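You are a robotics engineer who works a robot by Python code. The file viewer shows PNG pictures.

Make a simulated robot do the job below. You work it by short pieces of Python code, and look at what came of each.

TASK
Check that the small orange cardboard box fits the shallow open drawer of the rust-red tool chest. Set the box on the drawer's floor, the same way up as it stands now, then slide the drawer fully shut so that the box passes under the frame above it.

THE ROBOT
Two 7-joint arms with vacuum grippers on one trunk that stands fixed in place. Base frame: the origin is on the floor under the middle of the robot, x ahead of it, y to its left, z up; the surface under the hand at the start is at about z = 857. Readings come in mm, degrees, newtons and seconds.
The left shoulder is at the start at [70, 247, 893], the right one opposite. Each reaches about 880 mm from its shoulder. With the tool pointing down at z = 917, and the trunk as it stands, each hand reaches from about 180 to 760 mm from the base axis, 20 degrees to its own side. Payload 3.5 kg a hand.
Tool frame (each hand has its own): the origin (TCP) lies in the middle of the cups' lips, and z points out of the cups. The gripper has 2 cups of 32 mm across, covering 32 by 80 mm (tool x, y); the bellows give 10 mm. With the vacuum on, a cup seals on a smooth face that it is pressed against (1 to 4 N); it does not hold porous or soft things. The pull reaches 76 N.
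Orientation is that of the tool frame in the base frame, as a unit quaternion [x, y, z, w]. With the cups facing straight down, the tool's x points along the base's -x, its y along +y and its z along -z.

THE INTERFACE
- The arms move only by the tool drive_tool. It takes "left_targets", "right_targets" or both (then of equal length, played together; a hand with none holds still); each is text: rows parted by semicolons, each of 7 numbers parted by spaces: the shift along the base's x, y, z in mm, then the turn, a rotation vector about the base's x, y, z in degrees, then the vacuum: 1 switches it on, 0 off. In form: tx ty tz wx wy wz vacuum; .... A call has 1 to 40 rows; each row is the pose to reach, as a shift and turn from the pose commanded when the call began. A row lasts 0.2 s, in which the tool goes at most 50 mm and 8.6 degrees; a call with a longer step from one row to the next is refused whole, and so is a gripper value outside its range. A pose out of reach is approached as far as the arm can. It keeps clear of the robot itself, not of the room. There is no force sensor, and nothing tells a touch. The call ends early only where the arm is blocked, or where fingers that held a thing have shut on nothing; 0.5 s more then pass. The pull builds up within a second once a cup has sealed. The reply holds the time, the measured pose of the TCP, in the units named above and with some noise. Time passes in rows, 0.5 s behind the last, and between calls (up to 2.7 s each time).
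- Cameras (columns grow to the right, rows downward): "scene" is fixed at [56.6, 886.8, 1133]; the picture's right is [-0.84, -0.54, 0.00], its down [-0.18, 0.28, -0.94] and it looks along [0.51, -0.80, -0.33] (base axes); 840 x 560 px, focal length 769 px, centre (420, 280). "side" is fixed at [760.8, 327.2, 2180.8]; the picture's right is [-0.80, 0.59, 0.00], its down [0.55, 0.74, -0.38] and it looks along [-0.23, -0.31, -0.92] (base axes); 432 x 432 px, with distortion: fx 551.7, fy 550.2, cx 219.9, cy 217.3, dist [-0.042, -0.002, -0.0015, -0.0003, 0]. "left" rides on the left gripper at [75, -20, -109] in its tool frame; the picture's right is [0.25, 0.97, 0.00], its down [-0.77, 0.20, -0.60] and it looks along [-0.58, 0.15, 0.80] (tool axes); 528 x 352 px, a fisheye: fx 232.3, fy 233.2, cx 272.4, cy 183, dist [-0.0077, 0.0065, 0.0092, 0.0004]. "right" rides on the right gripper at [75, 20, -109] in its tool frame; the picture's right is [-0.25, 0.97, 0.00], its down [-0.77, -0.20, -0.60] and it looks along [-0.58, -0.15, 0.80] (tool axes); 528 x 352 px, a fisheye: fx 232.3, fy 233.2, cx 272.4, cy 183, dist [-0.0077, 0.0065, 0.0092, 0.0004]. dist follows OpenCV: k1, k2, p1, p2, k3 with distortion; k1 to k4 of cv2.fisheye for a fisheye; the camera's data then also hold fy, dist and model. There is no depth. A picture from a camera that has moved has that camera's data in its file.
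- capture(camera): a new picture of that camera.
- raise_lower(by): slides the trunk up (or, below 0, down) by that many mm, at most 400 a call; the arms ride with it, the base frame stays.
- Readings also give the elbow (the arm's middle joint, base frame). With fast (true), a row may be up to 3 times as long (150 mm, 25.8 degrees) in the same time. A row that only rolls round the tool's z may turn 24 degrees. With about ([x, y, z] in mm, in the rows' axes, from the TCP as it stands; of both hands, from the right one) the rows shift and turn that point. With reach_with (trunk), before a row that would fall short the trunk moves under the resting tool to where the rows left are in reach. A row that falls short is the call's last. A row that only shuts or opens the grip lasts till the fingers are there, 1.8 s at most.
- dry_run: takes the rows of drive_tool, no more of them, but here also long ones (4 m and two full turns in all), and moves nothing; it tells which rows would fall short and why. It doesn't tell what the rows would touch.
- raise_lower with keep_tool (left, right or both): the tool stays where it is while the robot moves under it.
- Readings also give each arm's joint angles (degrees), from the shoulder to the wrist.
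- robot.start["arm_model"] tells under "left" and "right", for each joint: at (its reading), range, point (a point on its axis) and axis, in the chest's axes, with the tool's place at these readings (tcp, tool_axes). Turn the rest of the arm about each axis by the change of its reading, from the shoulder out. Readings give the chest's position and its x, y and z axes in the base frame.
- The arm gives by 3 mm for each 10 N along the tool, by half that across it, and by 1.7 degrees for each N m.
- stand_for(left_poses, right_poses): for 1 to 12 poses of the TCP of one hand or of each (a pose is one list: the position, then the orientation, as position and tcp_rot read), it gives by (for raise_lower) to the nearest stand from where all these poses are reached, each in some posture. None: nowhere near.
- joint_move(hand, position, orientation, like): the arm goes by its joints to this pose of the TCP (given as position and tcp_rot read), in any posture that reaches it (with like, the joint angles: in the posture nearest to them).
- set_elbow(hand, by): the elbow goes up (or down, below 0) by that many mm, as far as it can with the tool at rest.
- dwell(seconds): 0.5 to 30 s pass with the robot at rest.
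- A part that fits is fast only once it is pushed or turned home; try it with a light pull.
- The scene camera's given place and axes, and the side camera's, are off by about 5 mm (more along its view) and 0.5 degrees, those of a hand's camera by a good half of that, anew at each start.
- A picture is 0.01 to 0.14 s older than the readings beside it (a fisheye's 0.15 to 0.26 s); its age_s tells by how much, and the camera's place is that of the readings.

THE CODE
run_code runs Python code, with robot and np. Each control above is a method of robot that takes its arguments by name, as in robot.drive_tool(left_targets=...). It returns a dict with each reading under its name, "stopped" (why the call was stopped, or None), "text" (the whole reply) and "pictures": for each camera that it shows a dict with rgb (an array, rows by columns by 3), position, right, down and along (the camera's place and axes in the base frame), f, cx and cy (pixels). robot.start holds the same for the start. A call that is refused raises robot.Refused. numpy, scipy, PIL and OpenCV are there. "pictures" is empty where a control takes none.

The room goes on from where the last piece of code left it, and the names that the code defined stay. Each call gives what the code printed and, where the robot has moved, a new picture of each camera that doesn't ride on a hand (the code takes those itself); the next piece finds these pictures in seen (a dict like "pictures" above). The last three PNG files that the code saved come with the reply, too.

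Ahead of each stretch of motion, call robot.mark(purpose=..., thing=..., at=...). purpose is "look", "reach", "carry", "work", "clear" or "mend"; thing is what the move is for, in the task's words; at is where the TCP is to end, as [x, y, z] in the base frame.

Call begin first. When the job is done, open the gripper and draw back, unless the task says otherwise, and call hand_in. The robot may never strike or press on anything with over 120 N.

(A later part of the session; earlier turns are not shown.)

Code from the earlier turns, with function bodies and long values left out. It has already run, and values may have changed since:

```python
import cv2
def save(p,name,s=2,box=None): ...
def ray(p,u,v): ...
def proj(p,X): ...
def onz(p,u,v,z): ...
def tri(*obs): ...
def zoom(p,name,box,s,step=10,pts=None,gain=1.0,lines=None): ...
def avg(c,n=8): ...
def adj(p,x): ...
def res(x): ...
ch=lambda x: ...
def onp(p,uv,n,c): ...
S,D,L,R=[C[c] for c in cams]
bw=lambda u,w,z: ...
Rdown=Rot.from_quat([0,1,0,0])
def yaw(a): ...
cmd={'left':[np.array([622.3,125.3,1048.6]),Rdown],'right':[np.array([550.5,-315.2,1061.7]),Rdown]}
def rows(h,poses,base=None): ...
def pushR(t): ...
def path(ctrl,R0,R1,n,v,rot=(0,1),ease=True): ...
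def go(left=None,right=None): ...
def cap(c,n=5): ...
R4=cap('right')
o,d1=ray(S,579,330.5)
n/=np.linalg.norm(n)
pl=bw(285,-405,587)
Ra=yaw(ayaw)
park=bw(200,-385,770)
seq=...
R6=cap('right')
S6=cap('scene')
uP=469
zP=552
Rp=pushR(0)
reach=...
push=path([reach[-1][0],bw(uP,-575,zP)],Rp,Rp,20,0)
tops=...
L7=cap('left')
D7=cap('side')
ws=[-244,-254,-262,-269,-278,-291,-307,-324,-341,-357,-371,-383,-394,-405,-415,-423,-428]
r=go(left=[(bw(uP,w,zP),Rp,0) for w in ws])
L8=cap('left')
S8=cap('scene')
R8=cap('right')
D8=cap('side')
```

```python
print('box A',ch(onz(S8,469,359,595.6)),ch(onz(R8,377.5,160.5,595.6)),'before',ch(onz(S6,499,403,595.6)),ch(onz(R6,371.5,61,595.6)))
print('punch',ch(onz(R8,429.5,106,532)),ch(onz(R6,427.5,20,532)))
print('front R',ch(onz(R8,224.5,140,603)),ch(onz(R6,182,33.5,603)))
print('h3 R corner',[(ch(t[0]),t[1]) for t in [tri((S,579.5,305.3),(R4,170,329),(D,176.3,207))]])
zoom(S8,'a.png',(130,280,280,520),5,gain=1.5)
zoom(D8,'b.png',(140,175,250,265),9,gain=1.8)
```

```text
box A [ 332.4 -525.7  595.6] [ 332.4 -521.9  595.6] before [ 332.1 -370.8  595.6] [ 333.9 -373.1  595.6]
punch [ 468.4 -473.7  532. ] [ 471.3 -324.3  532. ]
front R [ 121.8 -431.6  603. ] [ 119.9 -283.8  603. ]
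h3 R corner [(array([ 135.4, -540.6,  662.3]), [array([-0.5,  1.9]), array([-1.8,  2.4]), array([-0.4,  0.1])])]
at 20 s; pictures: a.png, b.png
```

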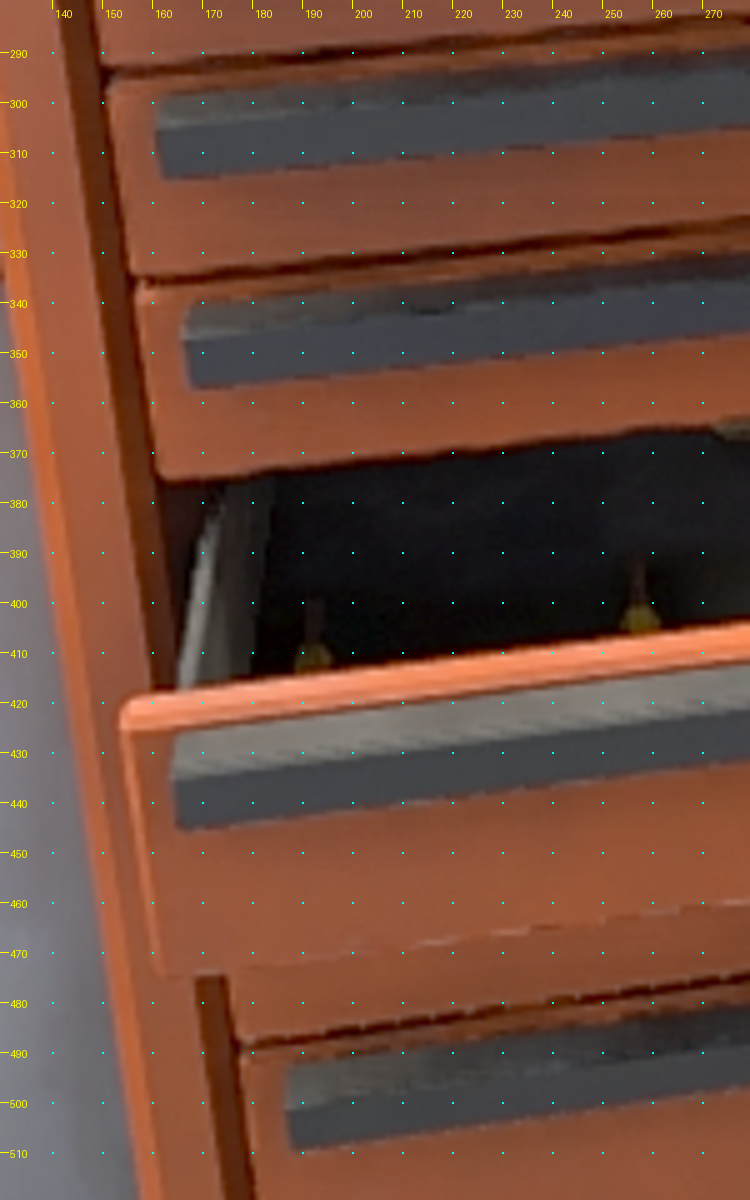

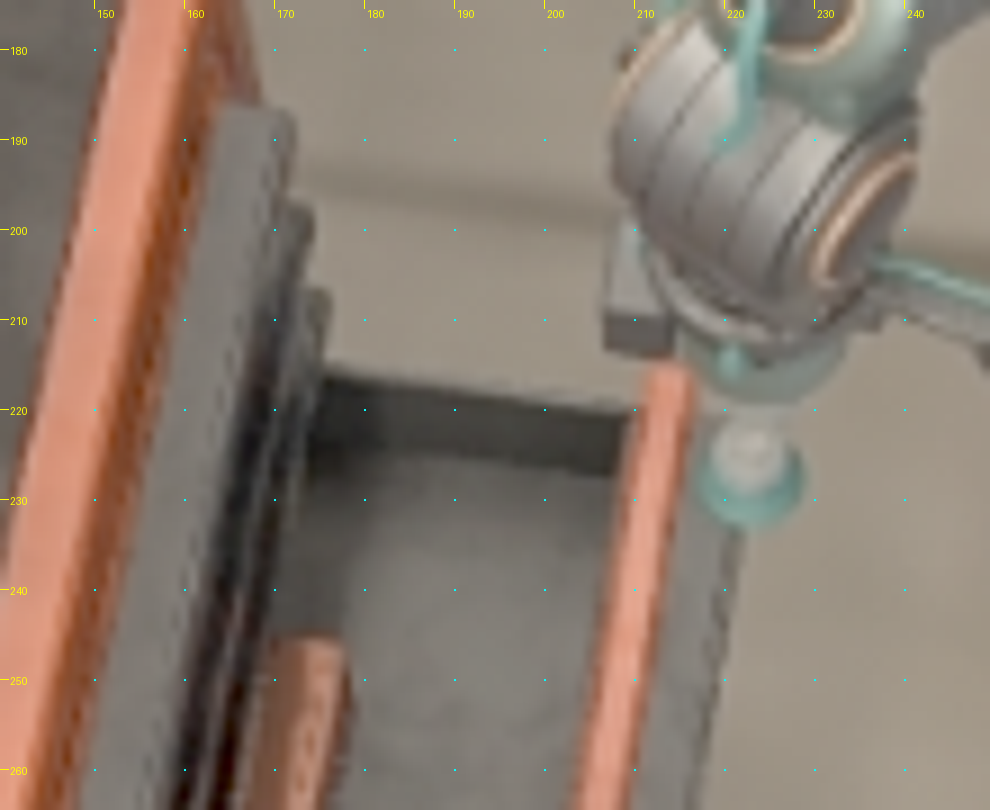

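```python
ws=[-435,-447,-463,-481,-499,-517,-533,-547,-558,-566,-572,-577,-581]
seq=[(bw(uP,w,zP),Rp,0) for w in ws]
t=robot.dry_run(left_targets=rows('left',seq))['text'];print(t)
assert 'every row' in t
robot.mark(purpose='work',thing='shallow open drawer',at=seq[-1][0].tolist())
r=go(left=seq)
print(ch(np.array(r['left_position'])),ch(np.array(r['left_elbow'])))
L9=cap('left');S9=cap('scene');R9=cap('right');D9=cap('side')
zoom(L9,'a.png',(0,0,528,352),2,step=40,gain=1.3)
zoom(R9,'b.png',(0,0,528,352),2,step=40,gain=1.3)
zoom(S9,'c.png',(130,280,280,520),5,gain=1.5)
```

```text
every row is in reach
None
time_s: 23.1
left_position: [739.4, -76.4, 552.0]
left_tcp_rot: [0.271, 0.653, -0.271, 0.653]
left_joint angles: [62.5, -1.2, 55.9, 33.4, -41.3, 1.6, -81.1]
left_elbow: [377.6, 213.9, 713.0]
right_position: [411.6, -131.4, 772.8]
right_tcp_rot: [0.382, 0.924, 0.0, 0.001]
right_joint angles: [154.0, 9.2, 33.9, 126.1, 25.7, -33.3, 58.6]
right_elbow: [251.0, -286.7, 1201.3]
left joints allow a turn about the tool's z of: [170.0, -330.0]
trunk travel left (down, up): [-389.0, 451.0]
chest position: [-1.9, 0.1, 893.3]
chest axes: [[1.0, 0.0007, 0.0011], [-0.0007, 1.0, -0.0007], [-0.0011, 0.0007, 1.0]]
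[ 469.7 -576.1  552. ] [ 418.4 -115.1  713. ]
at 23 s; pictures: scene, side, a.png, b.png, c.png
```

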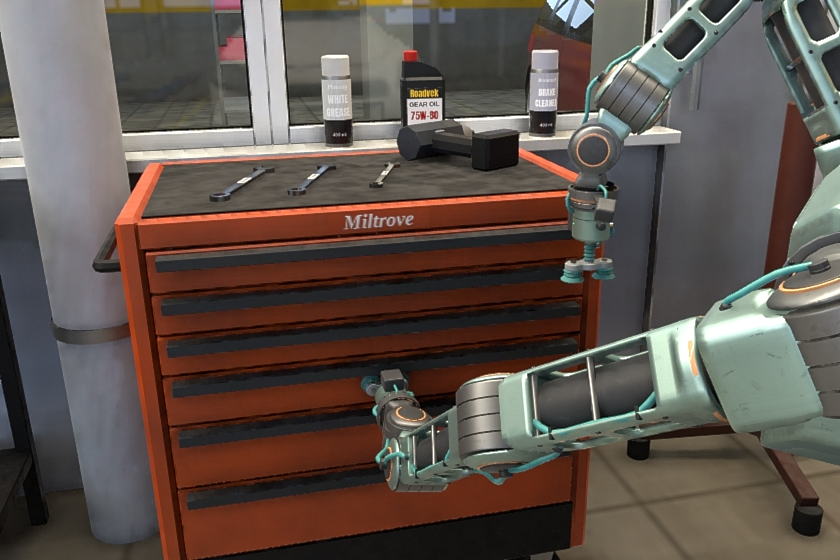

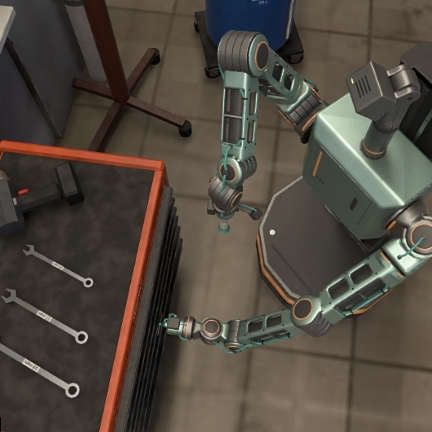

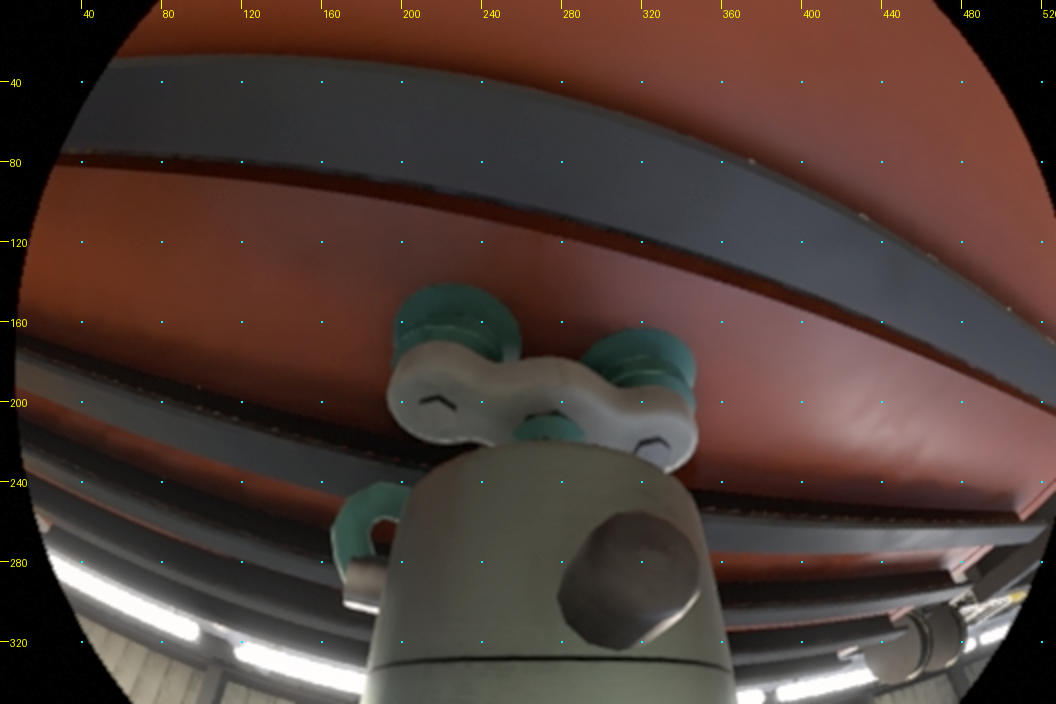

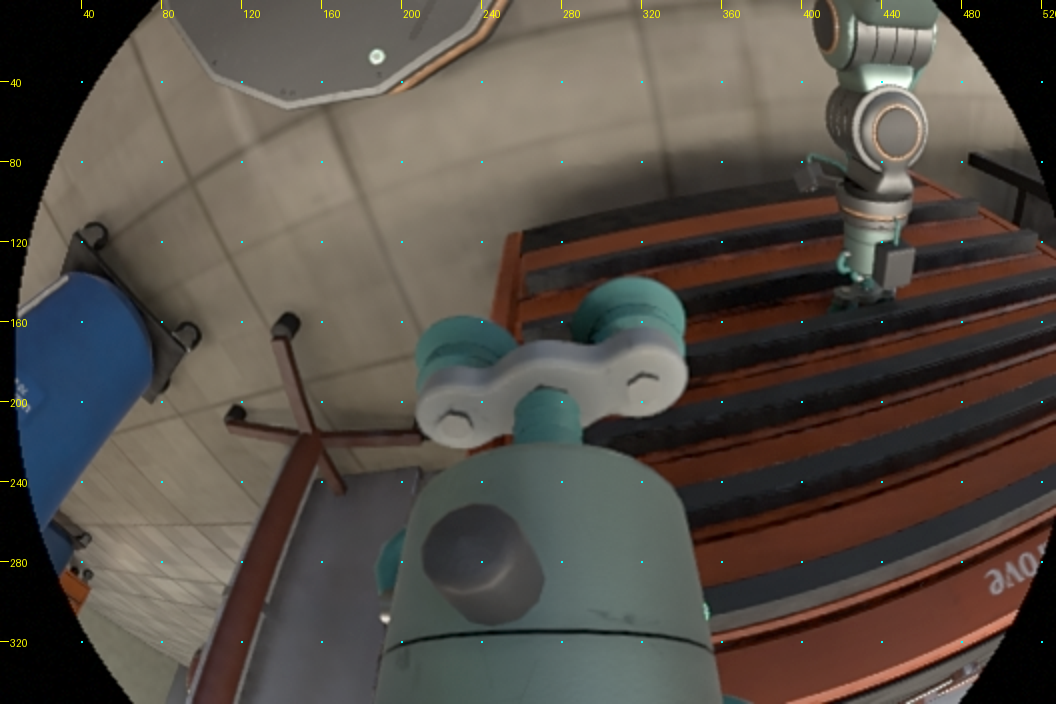

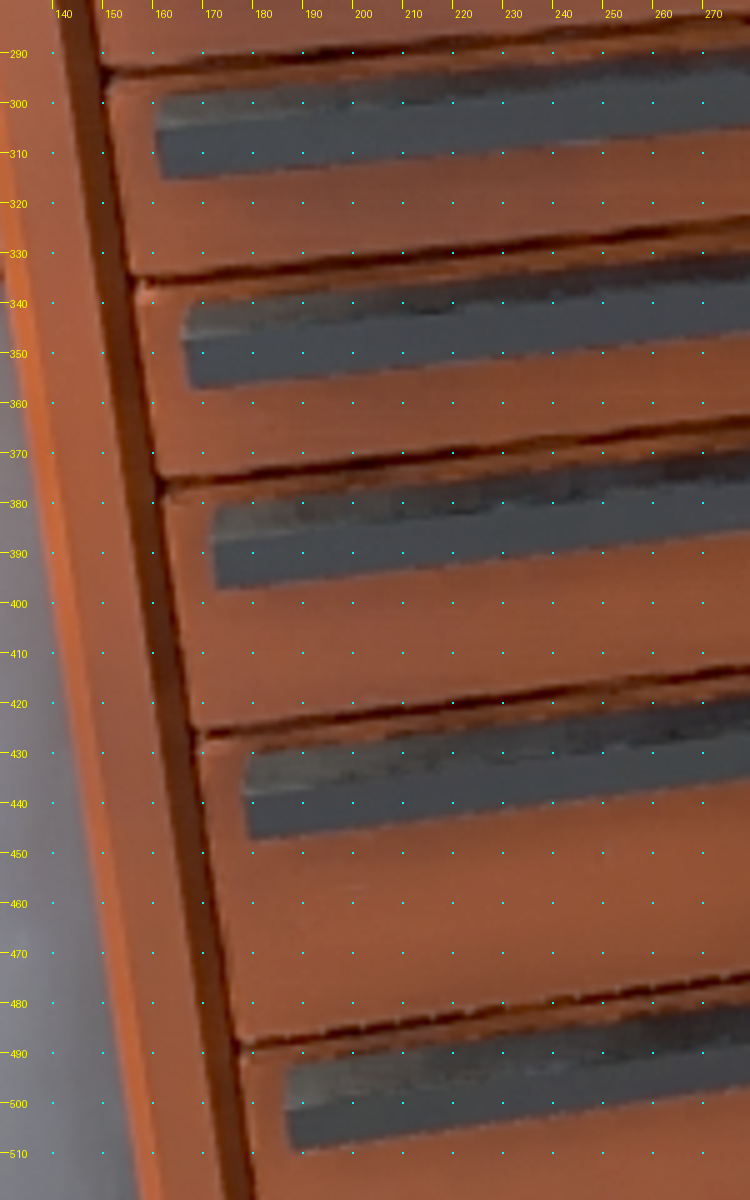

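```python
end=bw(uP,-420,zP)
robot.mark(purpose='clear',thing='shallow open drawer',at=end.tolist())
r=go(left=path([cmd['left'][0],end],Rp,Rp,7,0))
S10=cap('scene');D10=cap('side');L10=cap('left')
zoom(S10,'a.png',(130,280,280,520),5,gain=1.5)
zoom(D10,'b.png',(140,175,220,265),10,gain=1.8)
zoom(L10,'c.png',(0,0,528,352),2,step=40,gain=1.3)
gr=lambda p,b:cv2.cvtColor(p['rgb'][b[1]:b[3],b[0]:b[2]],cv2.COLOR_RGB2GRAY).astype(np.float32)
print('drawer since push',cv2.phaseCorrelate(gr(S9,(160,365,300,425)),gr(S10,(160,365,300,425))))
print('chest since start',cv2.phaseCorrelate(gr(S,(110,150,420,340)),gr(S10,(110,150,420,340))))
```

```text
None
time_s: 24.8
left_position: [628.6, 35.4, 550.9]
left_tcp_rot: [0.272, 0.654, -0.271, 0.652]
left_joint angles: [70.3, 23.2, 45.6, 79.4, -56.2, 13.7, -99.8]
left_elbow: [379.1, 364.5, 758.7]
right_position: [413.6, -131.6, 771.3]
right_tcp_rot: [0.384, 0.923, 0.001, 0.0]
right_joint angles: [154.1, 9.2, 33.9, 126.1, 25.7, -33.4, 58.6]
right_elbow: [249.1, -286.4, 1201.3]
left joints allow a turn about the tool's z of: [100.0, -320.0]
trunk travel left (down, up): [-389.0, 451.0]
chest position: [0.1, -0.3, 891.7]
chest axes: [[1.0, 0.0, -0.0001], [0.0, 1.0, -0.0001], [0.0001, 0.0001, 1.0]]
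drawer since push ((-0.01993387654107437, 0.0006344940184064285), 0.9834102361290543)
chest since start ((0.005991086459005146, 0.005573002715948405), 0.9914916126678387)
at 25 s; pictures: scene, side, a.png, b.png, c.png
```

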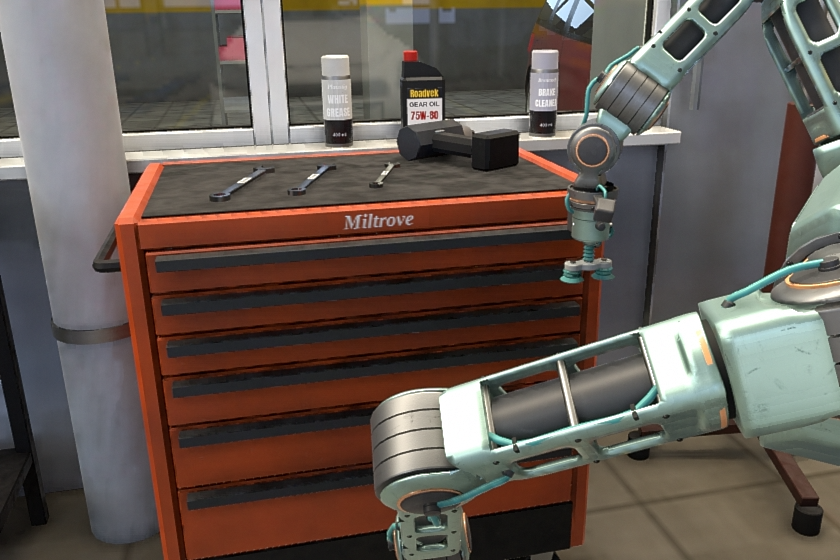

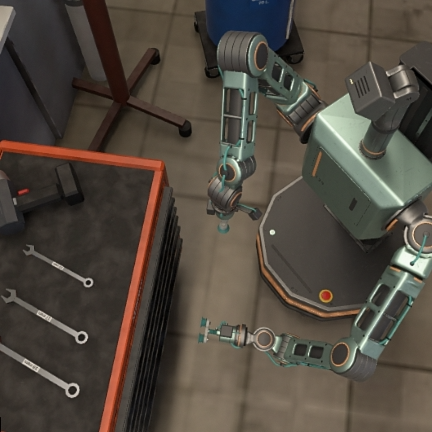

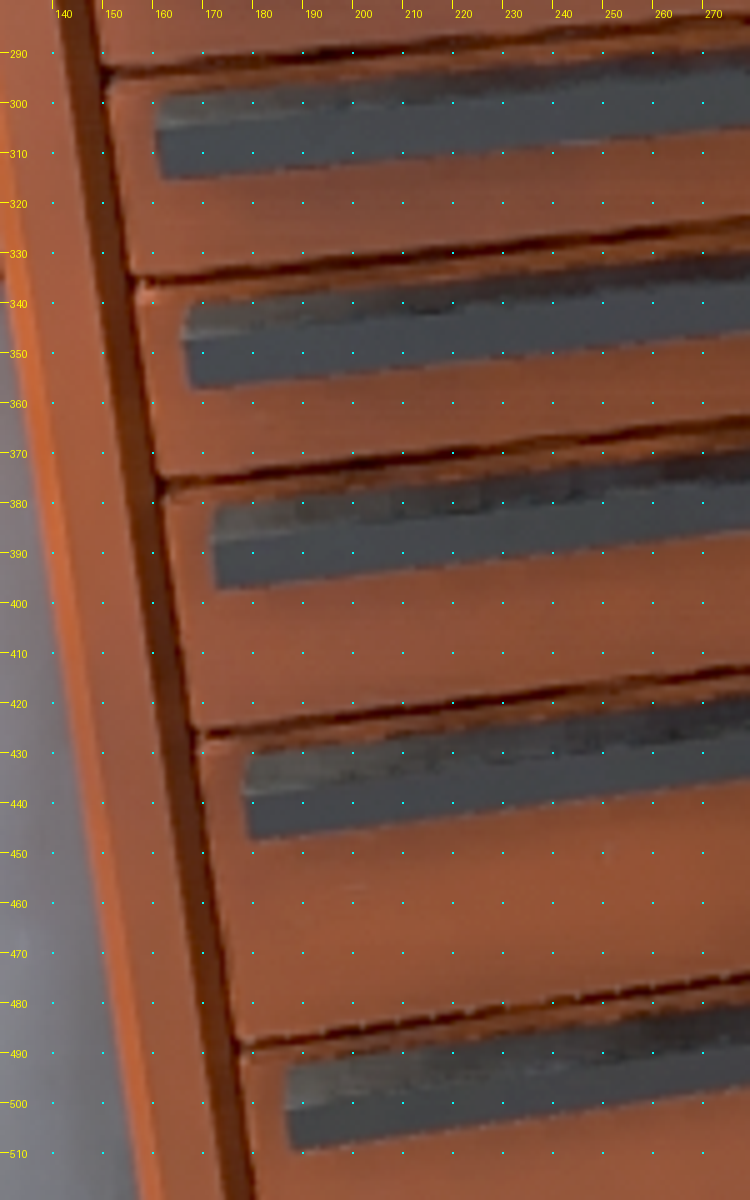

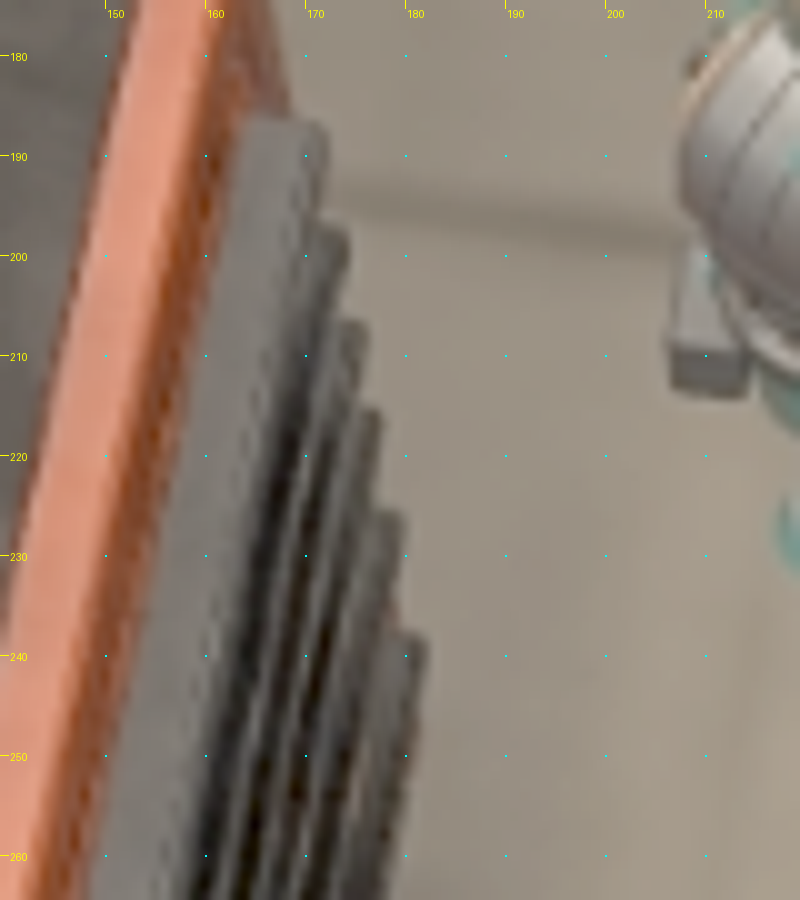

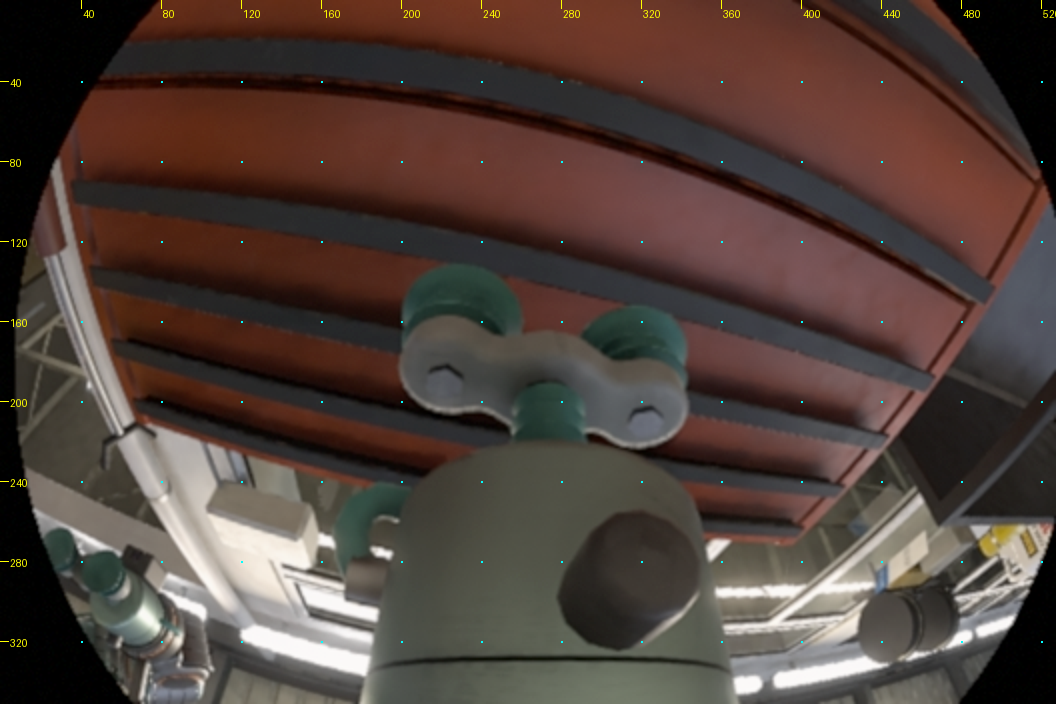

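Request:
hand_in()

```text
Handed in.
```

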